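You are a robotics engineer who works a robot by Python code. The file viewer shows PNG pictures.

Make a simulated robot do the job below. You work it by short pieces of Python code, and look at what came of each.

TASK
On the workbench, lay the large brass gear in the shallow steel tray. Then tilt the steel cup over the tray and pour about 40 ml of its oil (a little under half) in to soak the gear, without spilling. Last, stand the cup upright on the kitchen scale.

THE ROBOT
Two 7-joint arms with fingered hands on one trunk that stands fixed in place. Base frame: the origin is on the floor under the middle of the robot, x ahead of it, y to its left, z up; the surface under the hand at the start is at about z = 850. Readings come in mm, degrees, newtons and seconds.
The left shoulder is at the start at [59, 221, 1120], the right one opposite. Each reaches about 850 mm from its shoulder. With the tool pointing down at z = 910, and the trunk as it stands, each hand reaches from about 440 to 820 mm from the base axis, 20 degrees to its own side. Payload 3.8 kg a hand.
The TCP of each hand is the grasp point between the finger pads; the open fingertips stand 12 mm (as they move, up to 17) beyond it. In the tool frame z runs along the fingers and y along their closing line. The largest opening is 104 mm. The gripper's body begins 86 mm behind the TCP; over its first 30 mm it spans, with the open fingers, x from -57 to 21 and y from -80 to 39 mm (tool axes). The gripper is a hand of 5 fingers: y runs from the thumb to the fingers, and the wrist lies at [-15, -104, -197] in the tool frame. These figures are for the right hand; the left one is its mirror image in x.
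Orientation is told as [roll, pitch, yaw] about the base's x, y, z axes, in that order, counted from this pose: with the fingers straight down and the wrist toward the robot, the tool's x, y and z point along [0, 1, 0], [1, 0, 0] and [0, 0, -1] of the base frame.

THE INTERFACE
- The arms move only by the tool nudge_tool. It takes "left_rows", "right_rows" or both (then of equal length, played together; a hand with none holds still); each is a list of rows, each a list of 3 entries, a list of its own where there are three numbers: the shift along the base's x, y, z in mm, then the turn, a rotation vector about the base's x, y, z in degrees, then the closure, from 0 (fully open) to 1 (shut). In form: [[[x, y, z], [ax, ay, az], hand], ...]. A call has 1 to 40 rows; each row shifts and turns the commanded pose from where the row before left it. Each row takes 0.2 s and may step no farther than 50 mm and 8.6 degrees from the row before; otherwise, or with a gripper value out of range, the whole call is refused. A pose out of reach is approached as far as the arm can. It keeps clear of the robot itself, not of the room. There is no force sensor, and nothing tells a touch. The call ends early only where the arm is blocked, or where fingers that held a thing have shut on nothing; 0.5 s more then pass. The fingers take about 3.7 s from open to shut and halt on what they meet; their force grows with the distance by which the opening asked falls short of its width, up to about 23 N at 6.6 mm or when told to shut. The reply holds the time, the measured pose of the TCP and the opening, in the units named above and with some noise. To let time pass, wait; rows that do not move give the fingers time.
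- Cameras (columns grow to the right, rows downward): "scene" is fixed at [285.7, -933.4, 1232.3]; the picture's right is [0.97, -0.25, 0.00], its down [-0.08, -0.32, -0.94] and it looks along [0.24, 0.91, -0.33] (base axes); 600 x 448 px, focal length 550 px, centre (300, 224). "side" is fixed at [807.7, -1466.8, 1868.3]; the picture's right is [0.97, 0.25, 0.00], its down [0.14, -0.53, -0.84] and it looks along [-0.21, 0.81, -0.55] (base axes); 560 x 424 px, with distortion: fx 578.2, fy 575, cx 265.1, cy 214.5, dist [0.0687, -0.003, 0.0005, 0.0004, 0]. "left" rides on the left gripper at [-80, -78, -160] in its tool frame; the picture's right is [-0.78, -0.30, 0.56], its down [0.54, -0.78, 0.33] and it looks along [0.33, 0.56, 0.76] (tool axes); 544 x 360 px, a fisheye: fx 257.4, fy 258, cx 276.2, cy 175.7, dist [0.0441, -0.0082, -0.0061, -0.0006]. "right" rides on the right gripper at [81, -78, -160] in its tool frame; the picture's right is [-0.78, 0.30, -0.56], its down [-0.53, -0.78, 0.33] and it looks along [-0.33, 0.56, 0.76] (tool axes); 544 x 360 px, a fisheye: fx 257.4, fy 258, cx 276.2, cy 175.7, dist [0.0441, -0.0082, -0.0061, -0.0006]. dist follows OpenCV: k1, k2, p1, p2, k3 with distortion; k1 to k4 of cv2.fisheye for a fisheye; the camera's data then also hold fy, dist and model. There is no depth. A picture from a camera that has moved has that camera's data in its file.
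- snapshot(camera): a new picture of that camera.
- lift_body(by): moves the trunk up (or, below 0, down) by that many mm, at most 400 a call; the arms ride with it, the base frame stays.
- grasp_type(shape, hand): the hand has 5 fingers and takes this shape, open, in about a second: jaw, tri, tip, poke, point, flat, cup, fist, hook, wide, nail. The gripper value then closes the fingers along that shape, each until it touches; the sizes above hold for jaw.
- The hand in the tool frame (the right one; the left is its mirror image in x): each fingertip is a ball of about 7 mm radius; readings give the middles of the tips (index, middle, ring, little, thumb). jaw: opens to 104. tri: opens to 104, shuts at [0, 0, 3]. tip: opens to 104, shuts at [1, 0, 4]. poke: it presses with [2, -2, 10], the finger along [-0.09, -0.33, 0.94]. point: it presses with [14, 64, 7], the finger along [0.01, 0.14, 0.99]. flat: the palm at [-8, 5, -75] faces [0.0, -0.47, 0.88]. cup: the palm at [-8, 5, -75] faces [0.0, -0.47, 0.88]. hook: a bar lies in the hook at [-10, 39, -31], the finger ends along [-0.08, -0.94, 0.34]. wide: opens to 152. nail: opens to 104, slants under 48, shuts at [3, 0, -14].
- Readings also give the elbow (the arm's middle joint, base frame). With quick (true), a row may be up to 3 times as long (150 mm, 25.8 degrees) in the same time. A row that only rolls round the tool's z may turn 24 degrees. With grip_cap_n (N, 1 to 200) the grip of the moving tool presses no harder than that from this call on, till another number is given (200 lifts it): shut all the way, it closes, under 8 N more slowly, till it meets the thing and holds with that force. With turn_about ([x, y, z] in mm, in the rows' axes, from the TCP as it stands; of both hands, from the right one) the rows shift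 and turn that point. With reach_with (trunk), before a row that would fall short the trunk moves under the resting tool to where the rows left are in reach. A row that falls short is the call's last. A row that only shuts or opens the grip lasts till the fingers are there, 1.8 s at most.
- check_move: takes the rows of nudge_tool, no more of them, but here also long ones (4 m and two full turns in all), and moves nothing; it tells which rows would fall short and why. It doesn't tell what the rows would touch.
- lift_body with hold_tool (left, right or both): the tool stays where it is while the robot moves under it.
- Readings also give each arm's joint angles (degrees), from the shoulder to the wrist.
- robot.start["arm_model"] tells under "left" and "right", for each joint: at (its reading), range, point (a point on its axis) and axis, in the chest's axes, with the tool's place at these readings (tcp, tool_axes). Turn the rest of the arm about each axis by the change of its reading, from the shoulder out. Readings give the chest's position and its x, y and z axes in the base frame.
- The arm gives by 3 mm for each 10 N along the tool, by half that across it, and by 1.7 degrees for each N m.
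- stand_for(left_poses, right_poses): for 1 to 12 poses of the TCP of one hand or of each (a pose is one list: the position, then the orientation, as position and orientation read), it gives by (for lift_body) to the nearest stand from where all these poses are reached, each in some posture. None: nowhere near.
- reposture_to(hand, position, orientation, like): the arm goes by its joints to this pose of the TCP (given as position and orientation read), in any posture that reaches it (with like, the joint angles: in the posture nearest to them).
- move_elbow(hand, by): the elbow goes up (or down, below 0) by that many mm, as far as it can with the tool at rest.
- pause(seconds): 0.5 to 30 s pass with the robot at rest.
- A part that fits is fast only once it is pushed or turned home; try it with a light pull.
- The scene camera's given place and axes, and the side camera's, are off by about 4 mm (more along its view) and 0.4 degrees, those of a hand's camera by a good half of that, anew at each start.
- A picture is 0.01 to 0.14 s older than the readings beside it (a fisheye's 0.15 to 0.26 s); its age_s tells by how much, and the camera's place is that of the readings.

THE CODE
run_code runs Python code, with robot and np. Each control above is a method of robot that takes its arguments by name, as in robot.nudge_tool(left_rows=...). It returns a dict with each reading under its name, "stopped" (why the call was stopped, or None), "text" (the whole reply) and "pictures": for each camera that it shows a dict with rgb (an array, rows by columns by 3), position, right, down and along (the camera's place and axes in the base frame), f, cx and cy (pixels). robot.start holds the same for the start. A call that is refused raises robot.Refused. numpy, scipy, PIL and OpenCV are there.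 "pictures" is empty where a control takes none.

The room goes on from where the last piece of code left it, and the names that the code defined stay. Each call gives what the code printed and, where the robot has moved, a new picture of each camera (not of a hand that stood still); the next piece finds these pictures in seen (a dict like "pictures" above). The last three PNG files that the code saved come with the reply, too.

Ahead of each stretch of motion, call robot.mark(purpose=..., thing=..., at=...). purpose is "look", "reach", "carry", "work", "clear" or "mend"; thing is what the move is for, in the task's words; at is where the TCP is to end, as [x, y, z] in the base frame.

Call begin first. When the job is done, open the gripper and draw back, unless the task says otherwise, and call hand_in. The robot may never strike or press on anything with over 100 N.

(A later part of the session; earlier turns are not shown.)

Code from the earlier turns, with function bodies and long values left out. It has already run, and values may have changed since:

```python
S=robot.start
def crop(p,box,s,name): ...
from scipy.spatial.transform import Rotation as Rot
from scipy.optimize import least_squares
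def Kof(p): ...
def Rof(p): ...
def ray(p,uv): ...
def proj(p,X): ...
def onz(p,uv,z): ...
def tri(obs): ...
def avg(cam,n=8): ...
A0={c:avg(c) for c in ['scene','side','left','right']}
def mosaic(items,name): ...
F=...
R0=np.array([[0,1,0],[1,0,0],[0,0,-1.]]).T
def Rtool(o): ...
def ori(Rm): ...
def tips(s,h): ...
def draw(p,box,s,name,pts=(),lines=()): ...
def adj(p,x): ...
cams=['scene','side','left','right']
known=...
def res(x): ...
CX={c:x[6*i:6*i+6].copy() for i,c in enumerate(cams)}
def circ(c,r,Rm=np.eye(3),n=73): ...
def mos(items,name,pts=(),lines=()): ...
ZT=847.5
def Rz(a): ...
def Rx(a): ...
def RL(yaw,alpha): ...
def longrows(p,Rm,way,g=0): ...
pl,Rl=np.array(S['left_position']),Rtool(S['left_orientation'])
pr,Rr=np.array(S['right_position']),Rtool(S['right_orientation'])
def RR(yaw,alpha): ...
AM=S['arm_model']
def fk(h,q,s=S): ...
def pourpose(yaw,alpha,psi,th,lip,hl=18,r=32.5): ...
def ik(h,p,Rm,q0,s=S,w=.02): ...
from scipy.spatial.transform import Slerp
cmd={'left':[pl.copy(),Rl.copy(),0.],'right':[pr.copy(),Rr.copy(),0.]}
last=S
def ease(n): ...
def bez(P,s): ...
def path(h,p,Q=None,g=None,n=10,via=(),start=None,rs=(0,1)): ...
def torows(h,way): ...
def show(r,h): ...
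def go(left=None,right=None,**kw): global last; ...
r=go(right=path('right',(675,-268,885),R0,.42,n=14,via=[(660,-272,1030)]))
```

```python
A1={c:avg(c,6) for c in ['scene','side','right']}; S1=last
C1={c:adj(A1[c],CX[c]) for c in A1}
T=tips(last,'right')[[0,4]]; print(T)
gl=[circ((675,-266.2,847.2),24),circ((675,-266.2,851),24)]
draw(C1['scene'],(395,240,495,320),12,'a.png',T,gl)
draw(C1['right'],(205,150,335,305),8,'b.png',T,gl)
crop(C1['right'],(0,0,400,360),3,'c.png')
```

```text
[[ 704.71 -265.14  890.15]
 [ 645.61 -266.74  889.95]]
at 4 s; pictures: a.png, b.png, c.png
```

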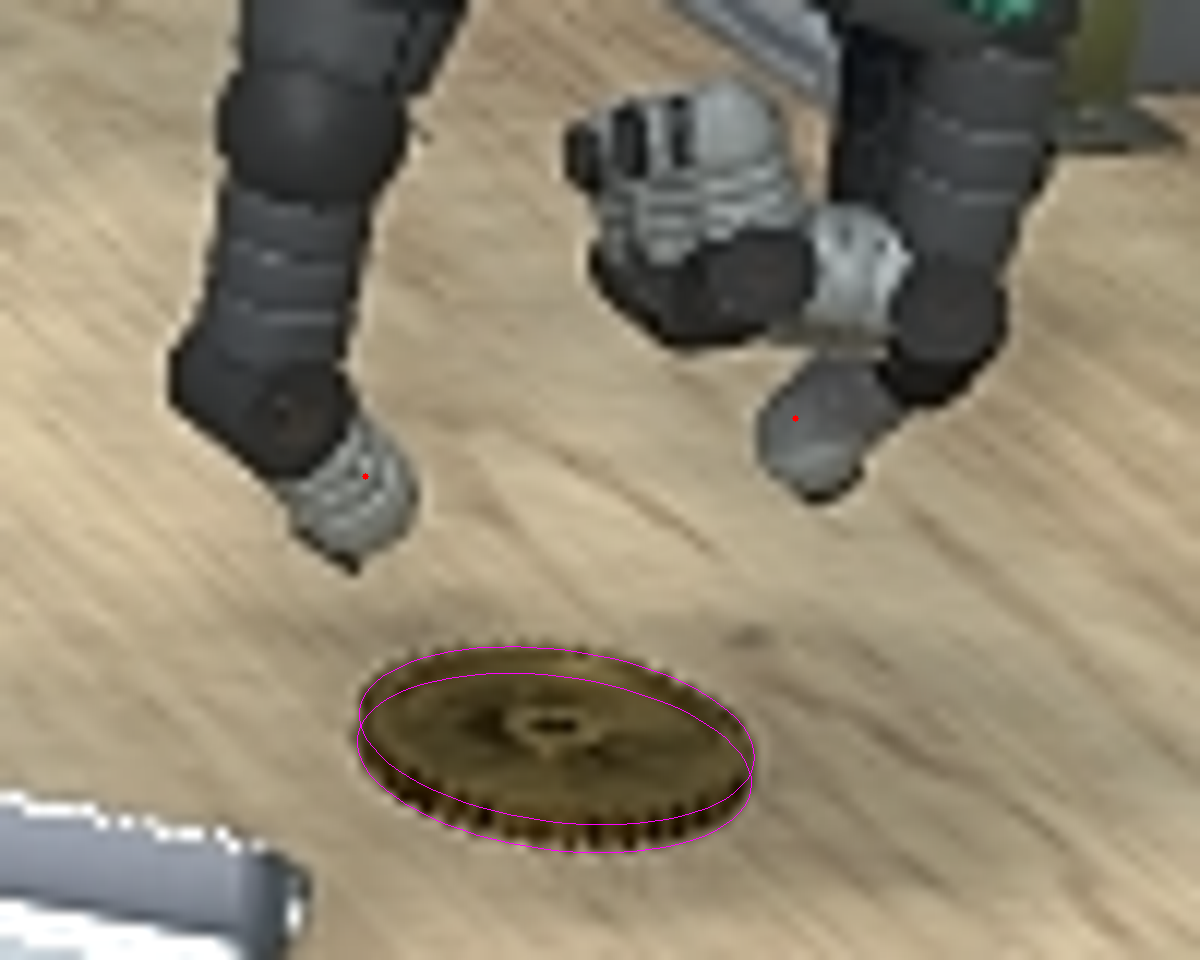

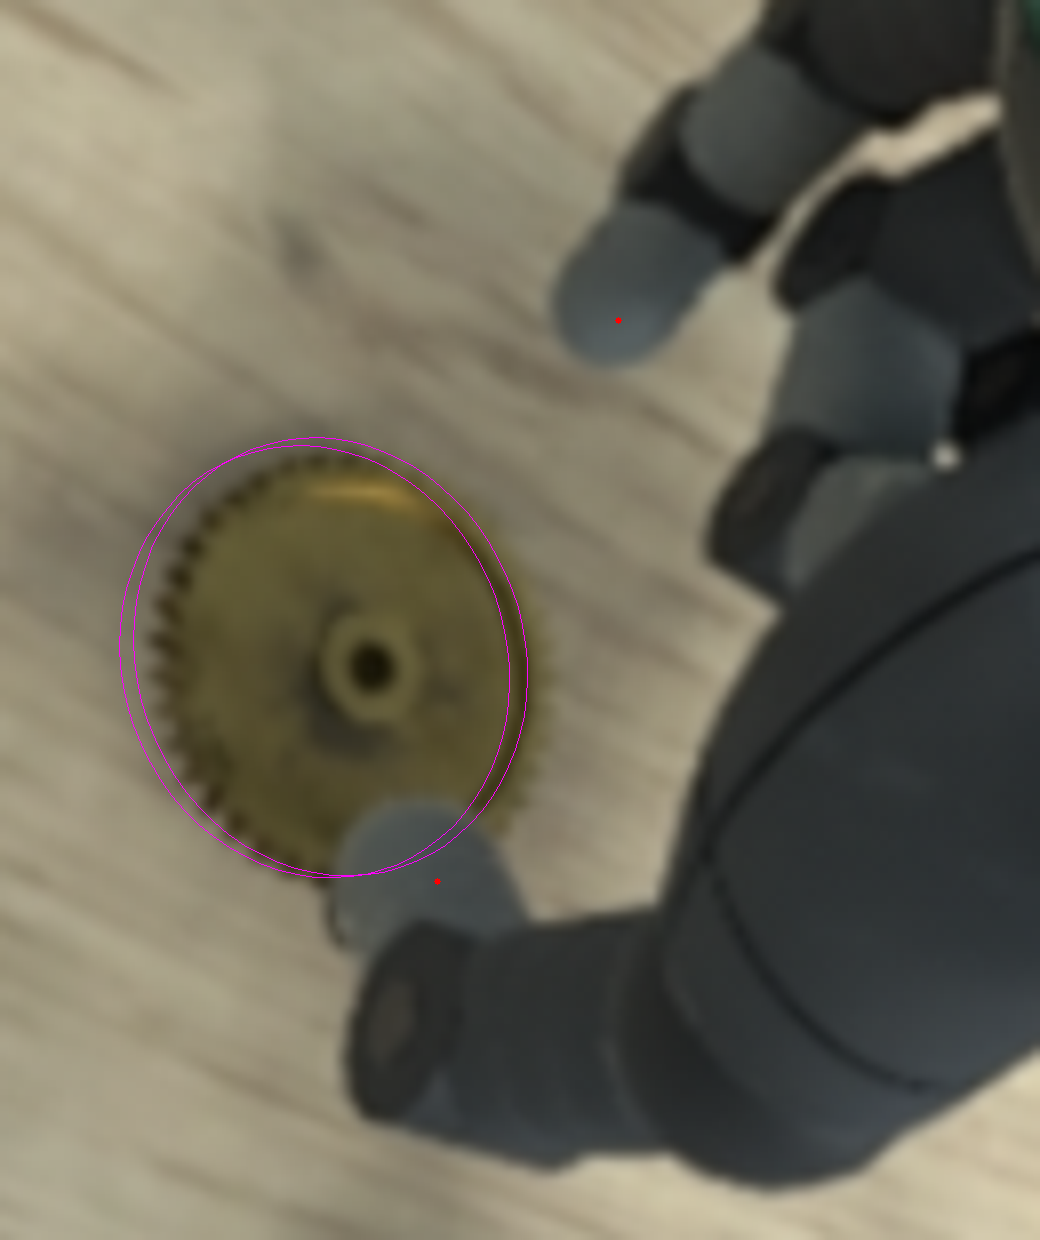

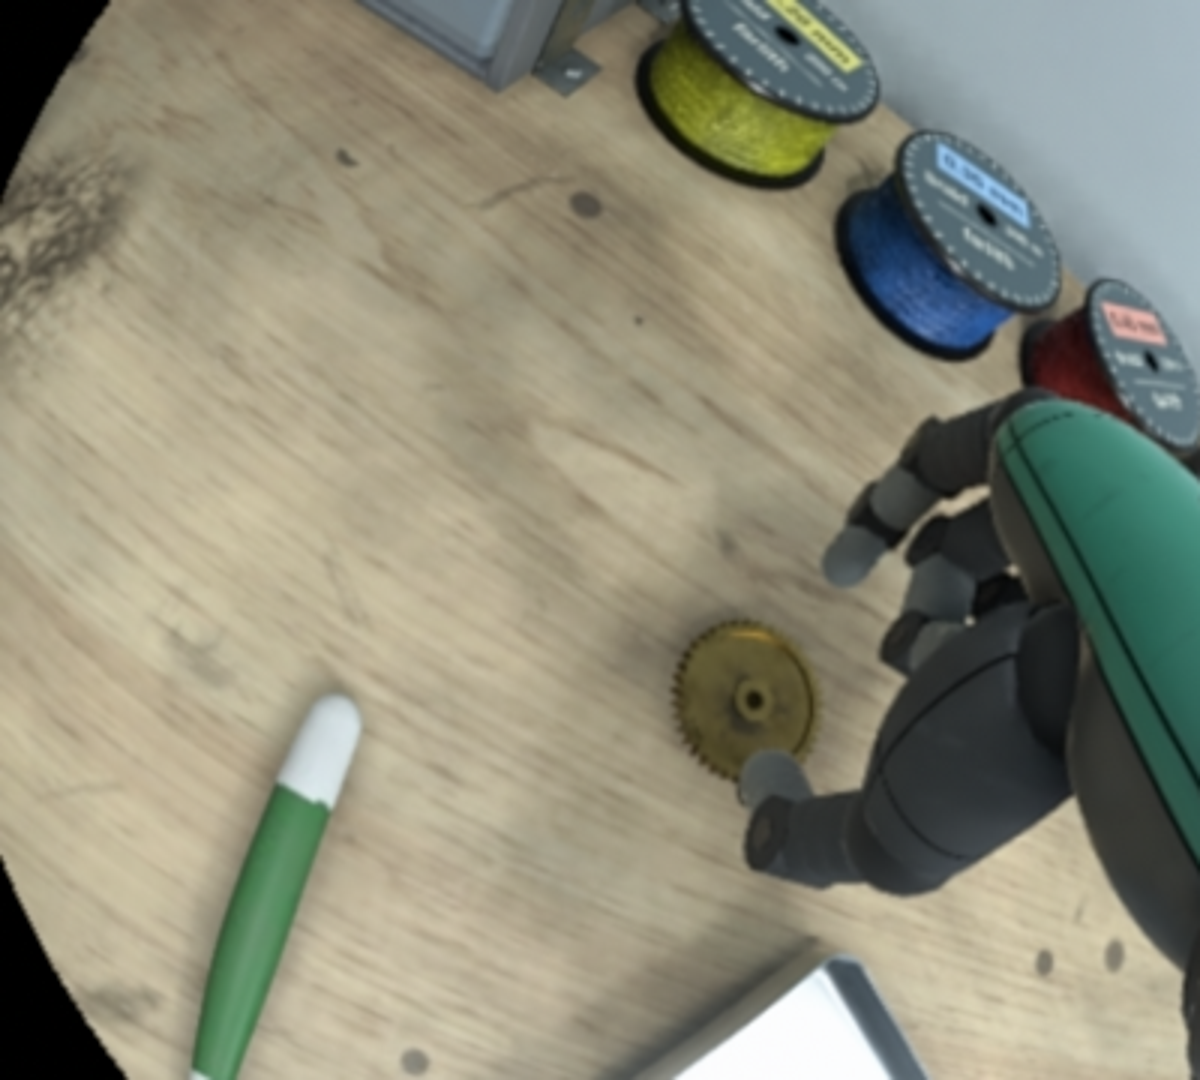

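```python
V={c:(c,A0[c]) for c in cams}; V['r1']=('right',A1['right'])
for k,uv in {'K3':(585/3,205/3),'K6':(345/3,157/3),'K5':(1045/3,962/3),'K7':(1115/3,955/3),'gearhub':(205+371/8,150+667/8),'tb2':(304/3,797/3),'gear':(205+350/8,150+668/8)}.items(): F[k]['r1']=uv
def ba():
    global CX,PT,ZT
    keys=list(F)
    def res(x):
        C={v:adj(p,x[6*cams.index(c):6*cams.index(c)+6]) for v,(c,p) in V.items()}; zt=x[24]; r=[]
        for i,c in enumerate(cams):
            k=1 if i<2 else .6
            r+=list(x[6*i:6*i+6]/(k*np.array([2.5,2.5,4,.3,.3,.25])))
        for j,k in enumerate(keys):
            X=x[25+3*j:28+3*j]
            for c,uv in F[k].items(): r+=list((proj(C[c],X)[0]-uv)/(.8 if k[:2]=='tb' else .35))
            if k[0]=='K': r.append((X[2]-zt)/.05)
        for c,uv,X in known: r+=list((proj(C[c],X)[0]-uv)/.6)
        r.append((zt-850)/4)
        return np.array(r)
    x0=np.r_[np.zeros(24),850,np.concatenate([tri([(V[c][1],uv) for c,uv in F[k].items()])[0] for k in keys])]
    sol=least_squares(res,x0); x=sol.x
    print(sol.cost,x[:24].reshape(4,6),x[24],np.sqrt(np.linalg.inv(sol.jac.T@sol.jac)[24,24]))
    PT={k:x[25+3*j:28+3*j] for j,k in enumerate(keys)}; ZT=x[24]
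    CX={c:x[6*i:6*i+6].copy() for i,c in enumerate(cams)}
    for k in PT: print(k,PT[k])
ba()
print(A1['right']['position'],A1['right']['along'],seen['right']['position'])
for k in ['gear','gearhub','K3','K5','K7']: print(k,tri([(A0['right'],F[k]['right']),(A1['right'],F[k]['r1'])]))
C1={c:adj(A1[c],CX[c]) for c in A1}
print('thumb ball',tri([(C1['scene'],(395+360/12,240+495/12)),(C1['right'],(205+415/8,150+875/8))]))
print('index ball',tri([(C1['scene'],(395+808/12,240+432/12)),(C1['right'],(205+615/8,150+303/8))]))
print('thumb nail',tri([(C1['scene'],(395+355/12,240+570/12)),(C1['right'],(205+350/8,150+900/8))]))
o,d=ray(C1['scene'],(395+355/12,240+572/12));print(o+d*(-268-o[1])/d[1])
o,d=ray(C1['scene'],(395+812/12,240+501/12));print(o+d*(-266.5-o[1])/d[1])
g=PT['gear']; gl=[circ((g[0],g[1],ZT),23.5),circ((g[0],g[1],ZT+3.5),23.5)]
draw(C1['scene'],(395,240,495,320),12,'a.png',T,gl)
draw(C1['right'],(205,150,335,305),8,'b.png',T,gl)
```

```text
19.430835917375497 [[-1.82 -2.15  3.34  0.03 -0.05  0.07]
 [ 0.06 -0.59  3.83  0.09 -0.07  0.01]
 [ 0.64 -1.47 -0.1  -0.13 -0.1   0.08]
 [-0.63  1.71 -0.56  0.19 -0.24 -0.17]] 849.4383777570222 1.0402881189355329
K1 [567.97  42.76 849.44]
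K2 [726.79  44.77 849.44]
K3 [ 797.02 -144.45  849.44]
K4 [ 550.05 -222.56  849.44]
K6 [754.26 -72.16 849.44]
K5 [ 635.27 -414.33  849.44]
K7 [ 646.96 -456.53  849.44]
gearhub [ 673.53 -268.36  854.47]
gear [ 673.79 -267.73  850.89]
cuprim [662.34  35.31 908.9 ]
button [491.29 168.28 868.68]
sgear [ 576.24 -485.02  853.4 ]
tb1 [ 527.34 -180.12  854.73]
tb2 [ 596.52 -174.88  855.7 ]
[ 600.4 -185.6 1047. ] [ 0.55 -0.33 -0.76] [ 600.4 -185.6 1047. ]
gear (array([ 673.9, -264.8,  854.5]), [array([ 0.3, -0.1]), array([-0.6,  0.4])])
gearhub (array([ 673.6, -265.3,  858.4]), [array([ 0.3, -0.1]), array([-0.6,  0.4])])
K3 (array([ 783.1, -145.9,  865.3]), [array([-0. ,  0.1]), array([ 0.1, -0.3])])
K5 (array([ 637.5, -411.4,  850.6]), [array([ 0.4, -0.3]), array([-0.7,  0.5])])
K7 (array([ 649.3, -452.9,  850.9]), [array([ 0.3, -0.2]), array([-0.4,  0.4])])
thumb ball (array([ 645.6, -265.2,  887.5]), [array([-0.2,  0.1]), array([ 0.2, -0.2])])
index ball (array([ 706.8, -264.6,  888.7]), [array([-0.1,  0.1]), array([ 0.2, -0.2])])
thumb nail (array([ 644.7, -265.4,  877.3]), [array([-0.8,  0.3]), array([ 1.2, -1.2])])
[ 644.57 -268.    878.66]
[ 707.38 -266.5   880.18]
at 4 s; pictures: a.png, b.png
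```

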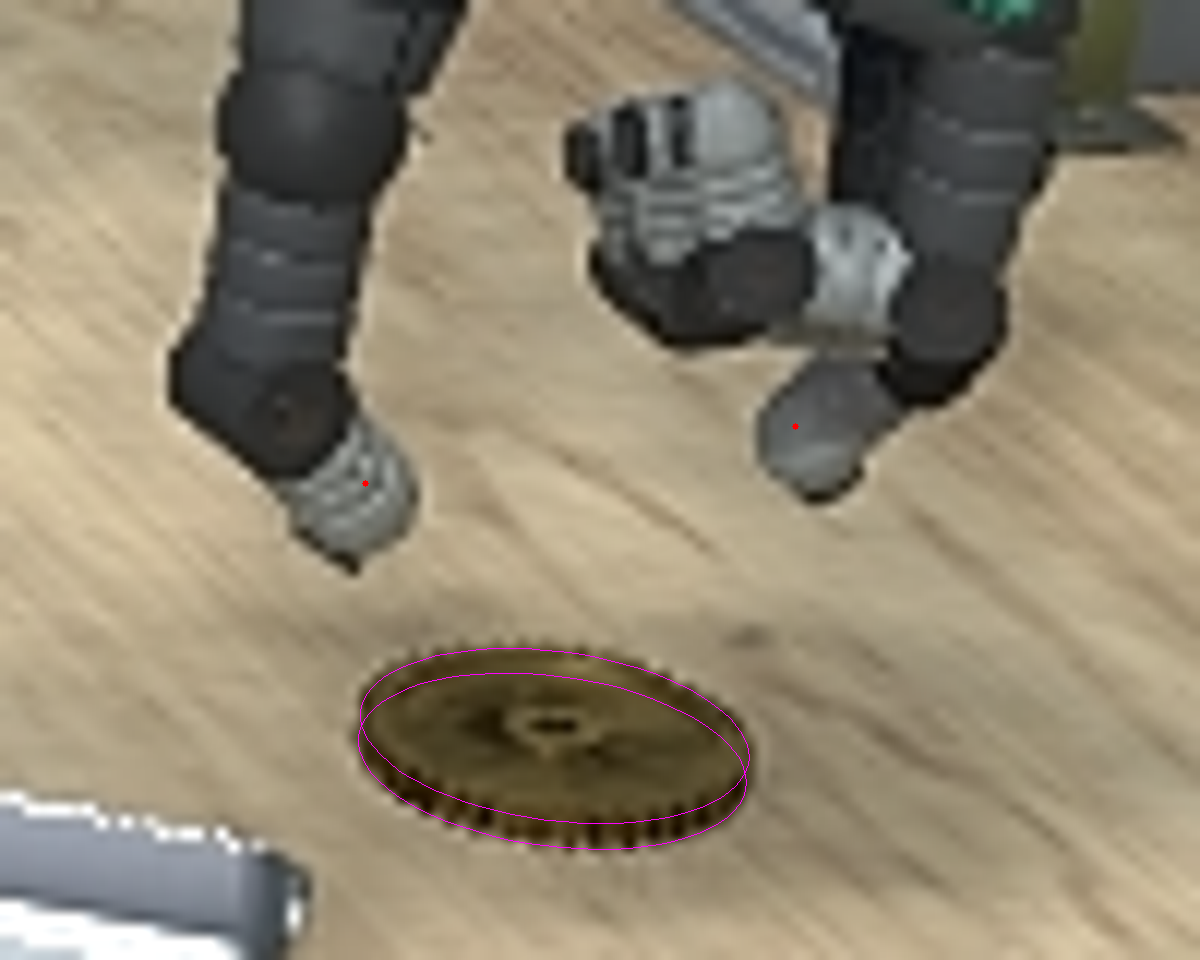

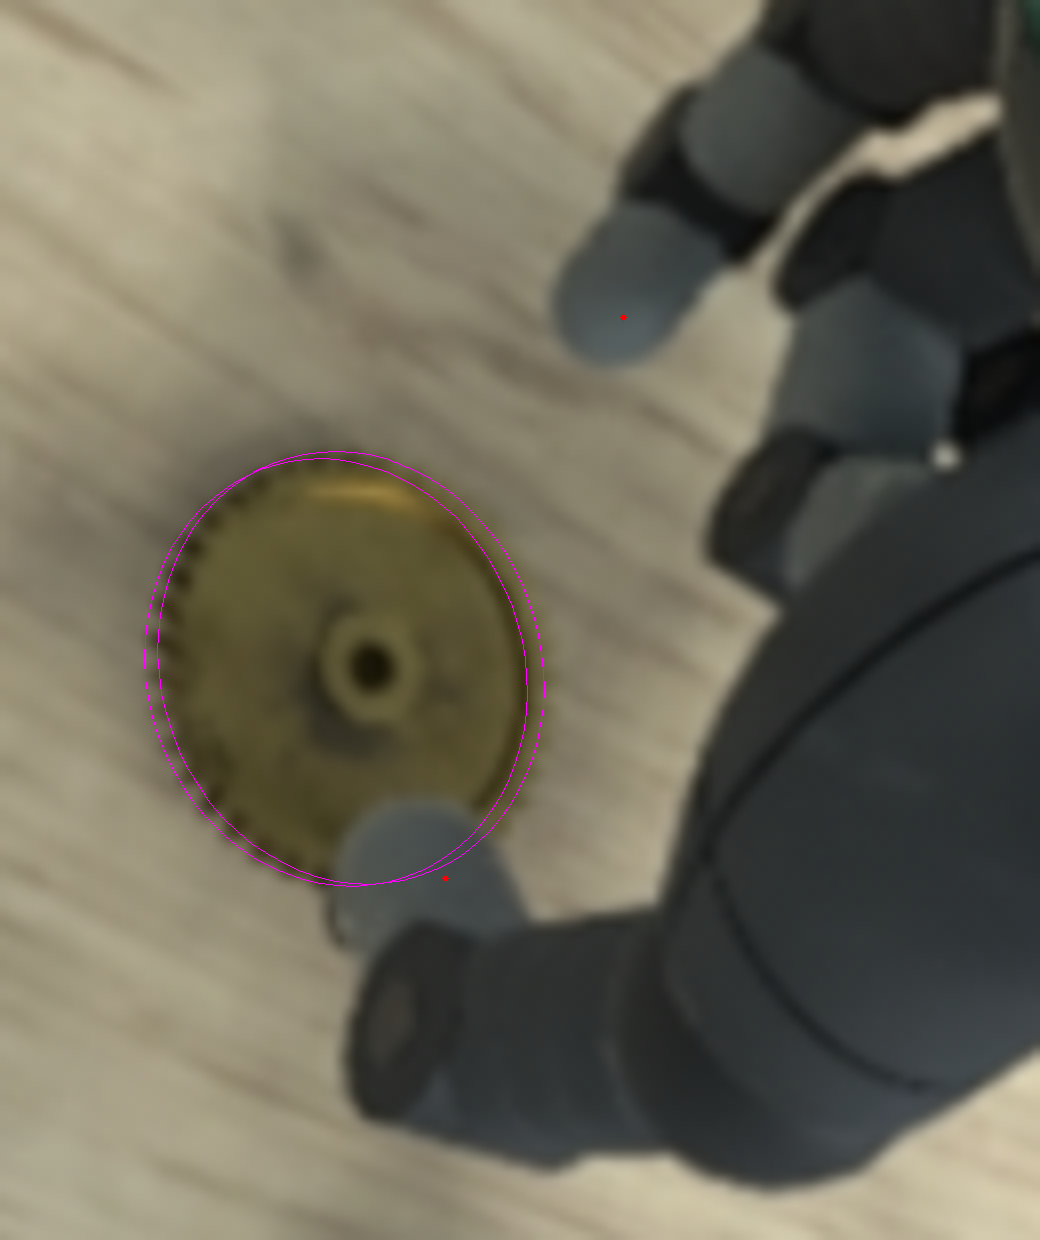

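```python
robot.mark(purpose='reach',thing='large brass gear',at=[673.7,-268.4,858])
r=go(right=path('right',cmd['right'][0]+[-2.2,-1.9,-28.5],None,.47,n=6))
A2={c:avg(c,6) for c in ['scene','right']}; S2=last
C2={c:adj(A2[c],CX[c]) for c in A2}
T=tips(last,'right')[[0,4]]; print(T)
draw(C2['scene'],(405,265,485,320),15,'a.png',T)
draw(C2['right'],(225,170,335,290),9,'b.png',T,gl)
```

```text
t 5.9 stopped None
  position [674.3, -269.3, 857.8]
  orientation [-0.1, 0.0, -0.1]
  width 55.0
  fingertips [[0.6, 33.9, -7.8], [-9.4, -4.0, -46.6], [-25.7, -6.6, -56.1], [-37.2, -8.7, -61.7], [-0.4, -35.0, -9.3]]
  joint angles [-55.5, 142.9, 38.3, 78.5, 90.1, -30.3, 46.3]
  elbow [291.4, -382.2, 1200.5]
  cmd [ 672.8 -269.9  856.5] [0. 0. 0.] 0.47
[[ 708.2  -268.75  865.6 ]
 [ 639.3  -269.62  867.1 ]]
at 6 s; pictures: scene, right, side, a.png, b.png
```

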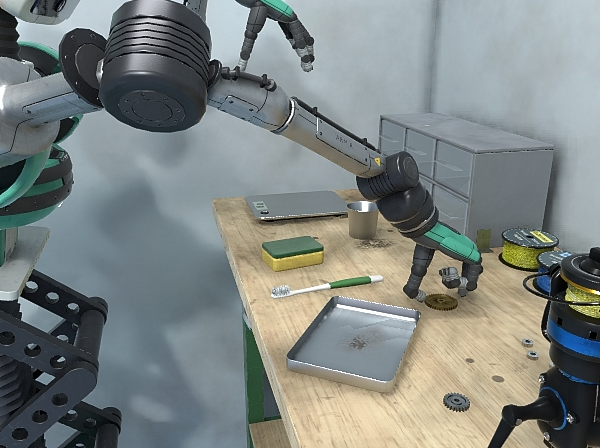

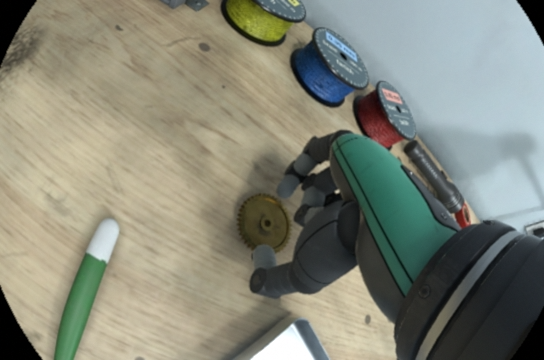

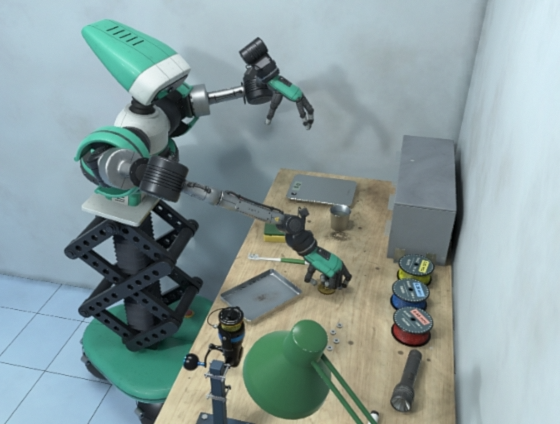

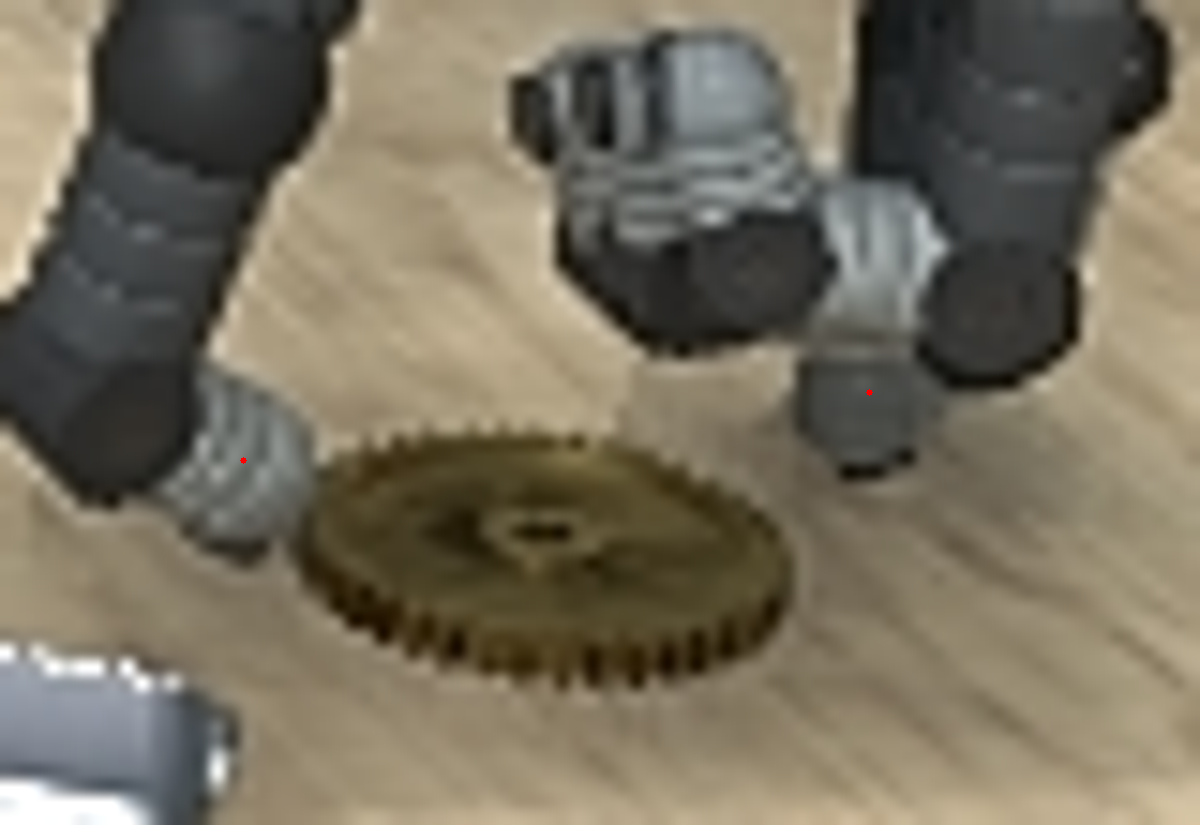

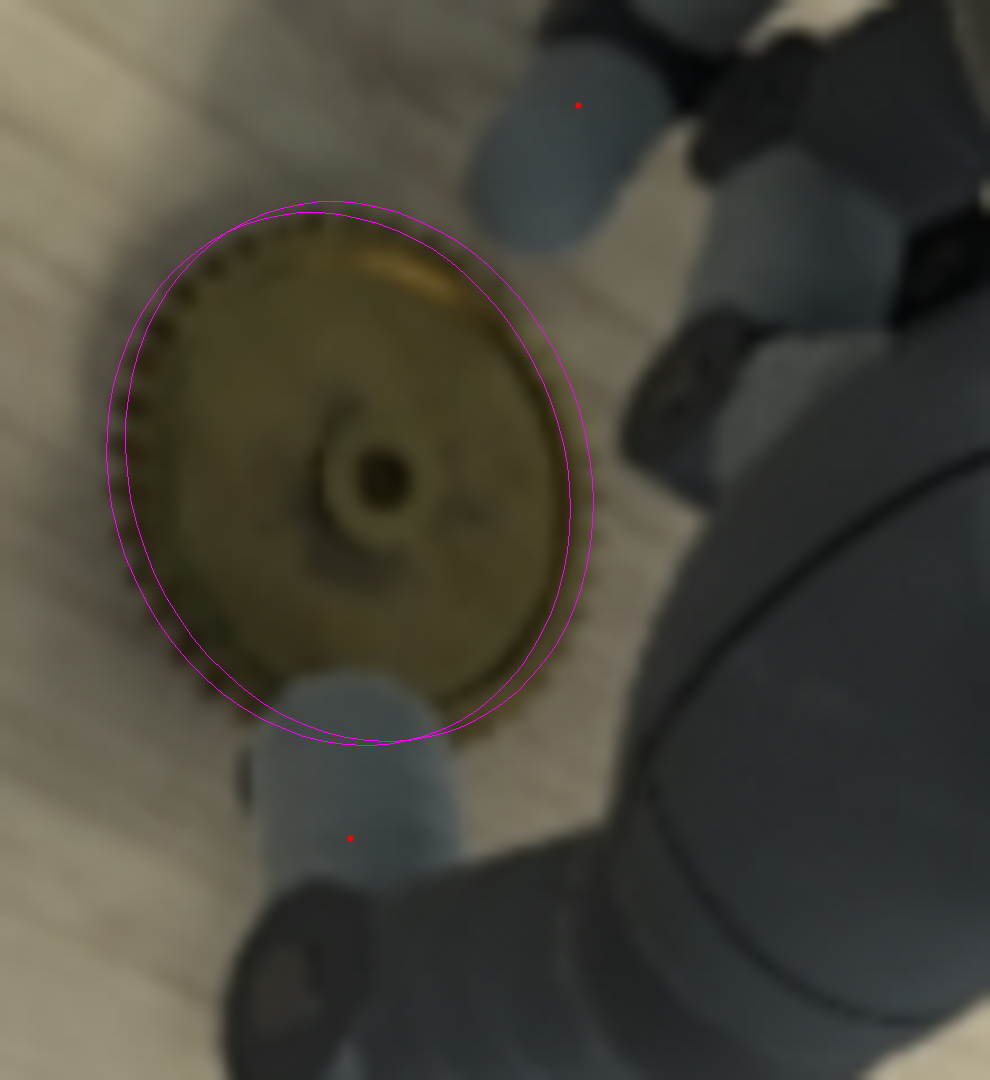

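```python
def ony(p,uv,y):
    o,d=ray(p,uv); return o+d*(y-o[1])/d[1]
V['r2']=('right',A2['right'])
F['gearhub']['r2']=(225+382/9,170+480/9)
def blob(p,uv,h=7):
    x0,y0=int(uv[0])-h,int(uv[1])-h; a=p['rgb'][y0:y0+2*h+1,x0:x0+2*h+1].astype(float).mean(2)
    bg=np.median(np.r_[a[0],a[-1],a[:,0],a[:,-1]]); w=np.clip(bg-a-.4*(bg-a.min()),0,None); yy,xx=np.mgrid[:2*h+1,:2*h+1]
    return (x0+.5+(w*xx).sum()/w.sum(),y0+.5+(w*yy).sum()/w.sum())
for k in ['K3','K5']:
    F[k]['r2']=blob(A2['right'],proj(C2['right'],PT[k])[0],8); print(F[k]['r2'])
ba()
C2={c:adj(A2[c],CX[c]) for c in A2}
print('thumb nail',ony(C2['scene'],(405+258/15,265+560/15),-272))
print('index nail',ony(C2['scene'],(405+850/15,265+478/15),-271))
print('thumb ball',tri([(C2['scene'],(405+250/15,265+480/15)),(C2['right'],(225+350/9,170+765/9))]))
print('index ball',tri([(C2['scene'],(405+860/15,265+405/15)),(C2['right'],(225+538/9,170+185/9))]))
print('gear',onz(C2['right'],F['gearhub']['r2'],PT['gearhub'][2]))
```

```text
(np.float64(204.45804988662132), np.float64(47.21170892599464))
(np.float64(367.86386716766526), np.float64(319.61871636031276))
29.306811794924982 [[-1.89 -1.94  3.    0.02 -0.04  0.04]
 [ 0.01 -0.42  3.7   0.09 -0.07 -0.01]
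 [ 0.55 -1.38 -0.23 -0.14 -0.12  0.06]
 [-0.38  1.27 -0.7   0.27 -0.22 -0.16]] 849.3451485360617 1.0276698929798382
K1 [567.91  42.77 849.34]
K2 [726.68  44.57 849.35]
K3 [ 796.65 -144.77  849.34]
K4 [ 549.88 -222.64  849.35]
K6 [754.36 -72.19 849.35]
K5 [ 634.8  -414.78  849.35]
K7 [ 646.78 -456.88  849.34]
gearhub [ 673.21 -268.58  854.2 ]
gear [ 673.82 -267.89  850.75]
cuprim [662.32  35.24 908.8 ]
button [491.22 168.33 868.64]
sgear [ 576.   -485.29  853.26]
tb1 [ 527.19 -180.17  854.62]
tb2 [ 596.53 -174.82  855.46]
thumb nail [ 640.48 -272.    856.95]
index nail [ 705.6  -271.    857.21]
thumb ball (array([ 643.2, -268.1,  864.3]), [array([ 1.4, -0.5]), array([-2.2,  2.4])])
index ball (array([ 703.9, -270.2,  863.3]), [array([-1.6,  1.1]), array([ 2.5, -2.6])])
gear [ 672.62 -268.55  854.2 ]
at 6 s; pictures: none, as the robot has not moved
```

```python
robot.mark(purpose='reach',thing='large brass gear',at=[673.8,-268.6,848])
w=path('right',cmd['right'][0]+[-.4,.6,-9.5],None,.47,n=4)
p=w[-1][0]
w+=[[p+[0,0,-1],R0,1.],[p+[0,0,-1.8],R0,1.]]+[[p+[0,0,-1.8],R0,1.]]*5
r=go(right=w,grip_cap_n=6)
def look_gear():
    global C2
    C2={c:adj(avg(c,6),CX[c]) for c in ['scene','right']}
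    T=tips(last,'right')[[0,4]]; print(T); m=T.mean(0)
    u=proj(C2['scene'],m)[0].astype(int)
    draw(C2['scene'],(u[0]-40,u[1]-30,u[0]+40,u[1]+30),15,'a.png',T)
    draw(C2['right'],(225,170,335,290),9,'b.png',T)
look_gear()
```

```text
t 8.4 stopped None
  position [673.2, -268.0, 845.5]
  orientation [-0.1, 0.0, -0.2]
  width 40.6
  fingertips [[1.8, 27.8, -14.1], [-9.0, -4.3, -54.5], [-24.5, -7.1, -62.1], [-36.2, -7.9, -67.9], [0.9, -28.9, -14.0]]
  joint angles [-56.7, 143.3, 37.8, 78.2, 88.8, -29.0, 47.8]
  elbow [292.4, -383.0, 1198.6]
  cmd [ 672.4 -269.3  845.2] [0. 0. 0.] 1.0
[[ 701.01 -266.27  859.6 ]
 [ 644.3  -266.97  859.5 ]]
at 8 s; pictures: scene, right, side, a.png, b.png
```

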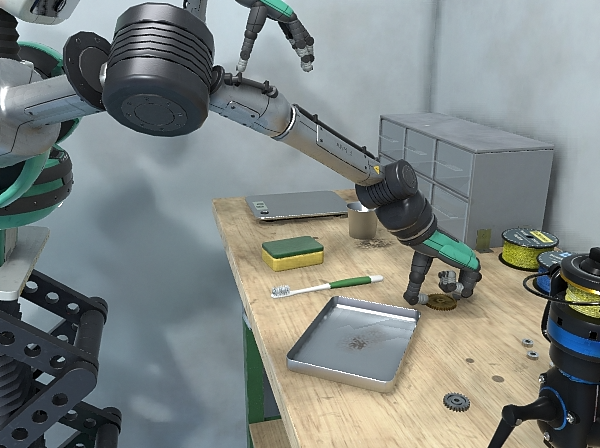

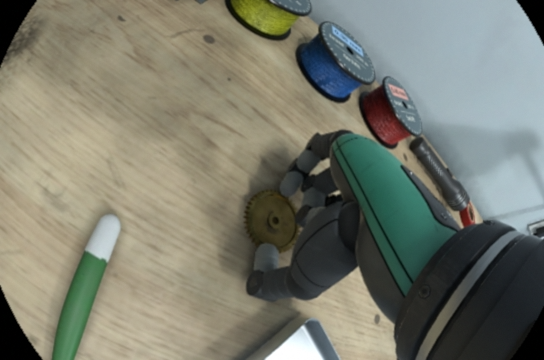

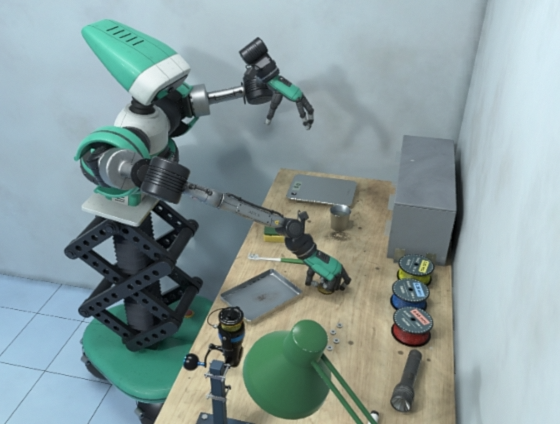

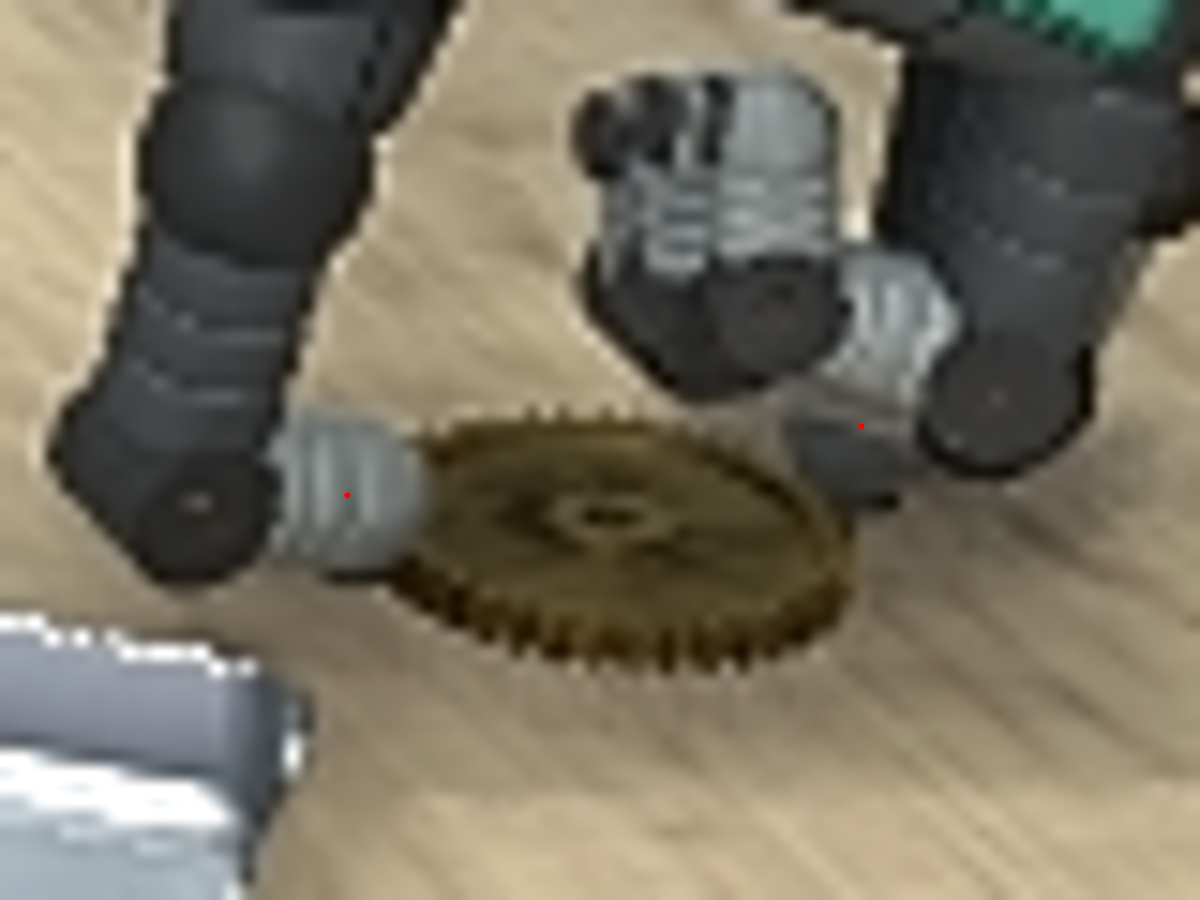

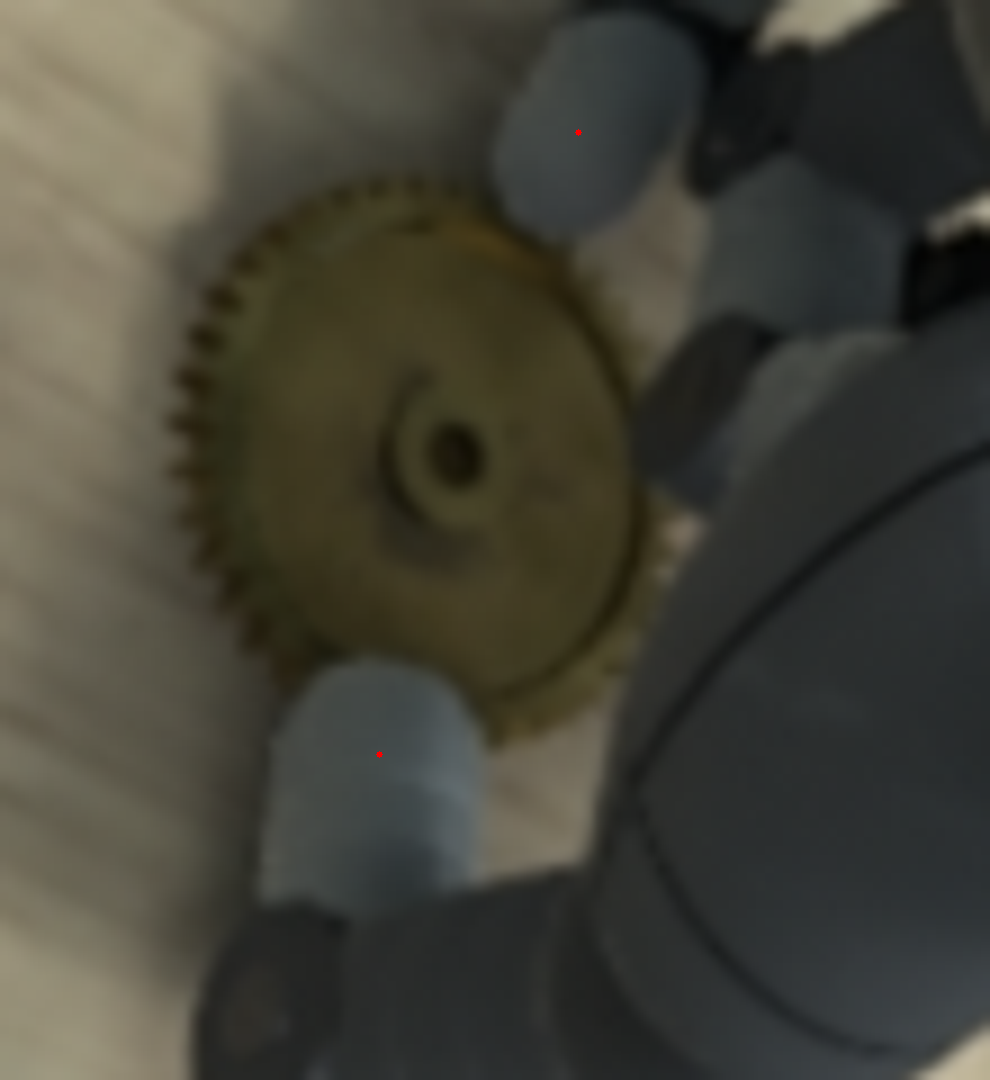

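```python
S3=last; C3=dict(C2)
robot.mark(purpose='carry',thing='large brass gear',at=[673,-268,882])
p=cmd['right'][0]
r=go(right=[[p+[0,0,z],R0,1.] for z in [3,9,17,25,32,36]])
look_gear()
```

```text
t 9.9 stopped None
  position [672.6, -269.4, 881.4]
  orientation [-0.1, 0.0, -0.1]
  width 40.5
  fingertips [[1.9, 26.7, -12.6], [-9.5, -2.4, -58.6], [-25.2, -3.9, -65.2], [-37.6, -6.3, -71.7], [1.3, -27.6, -15.2]]
  joint angles [-52.7, 141.7, 39.1, 79.9, 91.8, -32.8, 44.3]
  elbow [285.3, -387.6, 1207.8]
  cmd [ 672.4 -269.3  881.2] [0. 0. 0.] 1.0
[[ 699.3  -267.52  894.  ]
 [ 645.   -268.03  896.6 ]]
at 10 s; pictures: scene, right, side, a.png, b.png
```

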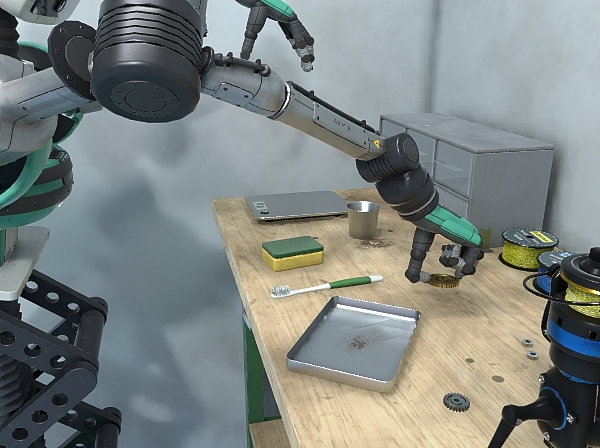

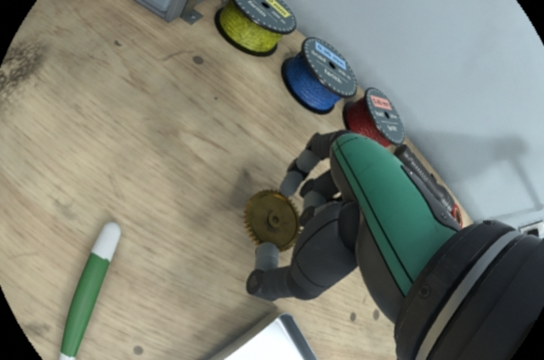

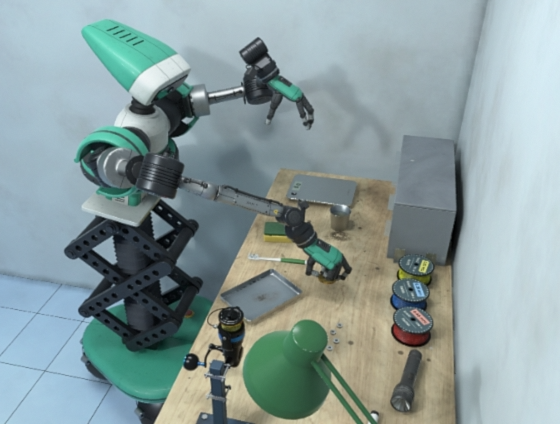

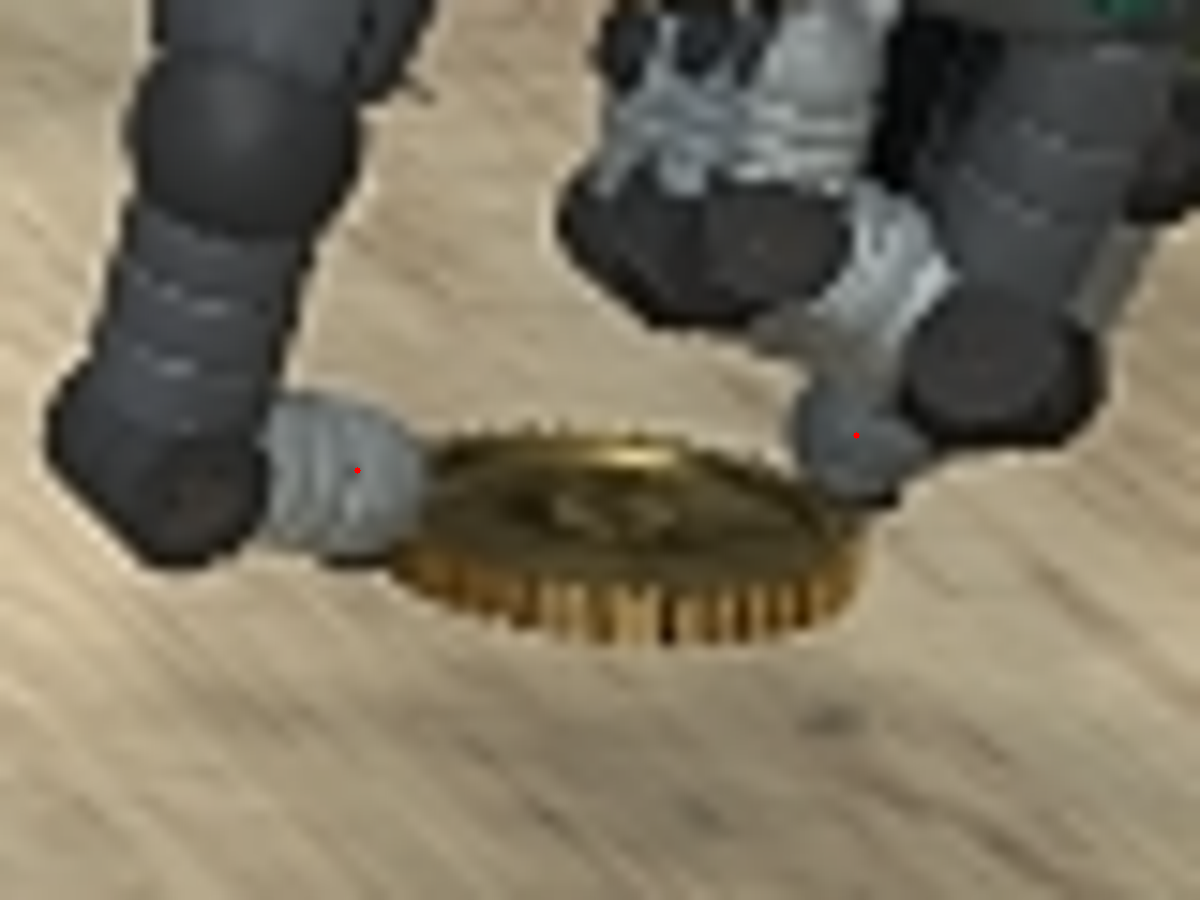

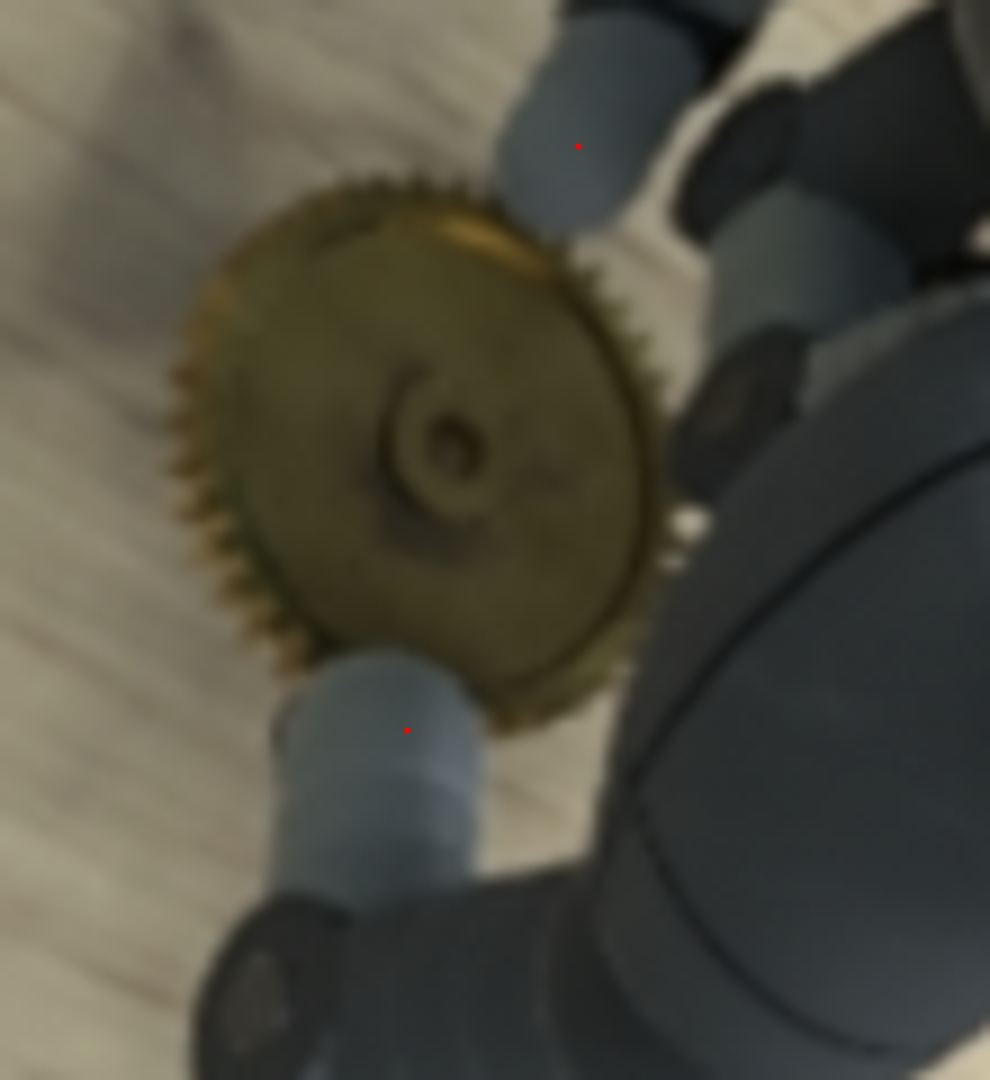

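```python
robot.mark(purpose='carry',thing='large brass gear',at=[504,-360,847.5])
w=path('right',(504,-360,847.5),None,1.,n=18,via=[(590,-310,905),(504,-360,905),(504,-360,885)])
print(np.array([a[0] for a in w]))
r=go(right=w)
look_gear()
```

```text
[[ 669.9  -270.54  881.91]
 [ 662.45 -274.25  883.94]
 [ 650.33 -280.39  886.94]
 [ 634.09 -288.75  890.41]
 [ 614.71 -298.92  893.73]
 [ 593.56 -310.21  896.31]
 [ 572.33 -321.73  897.59]
 [ 552.69 -332.55  897.19]
 [ 536.03 -341.83  894.92]
 [ 523.15 -349.08  890.81]
 [ 514.19 -354.16  885.11]
 [ 508.69 -357.3   878.28]
 [ 505.78 -358.97  870.88]
 [ 504.52 -359.7   863.59]
 [ 504.1  -359.94  857.07]
 [ 504.01 -359.99  851.93]
 [ 504.   -360.    848.63]
 [ 504.   -360.    847.5 ]]
t 13.9 stopped None
  position [506.0, -361.0, 849.1]
  orientation [0.0, -0.2, 0.1]
  width 41.0
  fingertips [[2.5, 27.9, -13.8], [-9.5, -2.4, -58.6], [-25.2, -3.9, -65.2], [-37.6, -6.3, -71.7], [1.3, -27.6, -15.2]]
  joint angles [-24.0, 102.1, 16.3, 115.6, 62.7, -39.8, 48.1]
  elbow [123.1, -505.6, 1161.4]
  cmd [ 504.  -360.   847.5] [0. 0. 0.] 1.0
[[ 533.85 -358.45  863.  ]
 [ 478.34 -359.75  864.2 ]]
at 14 s; pictures: scene, right, side, a.png, b.png
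```

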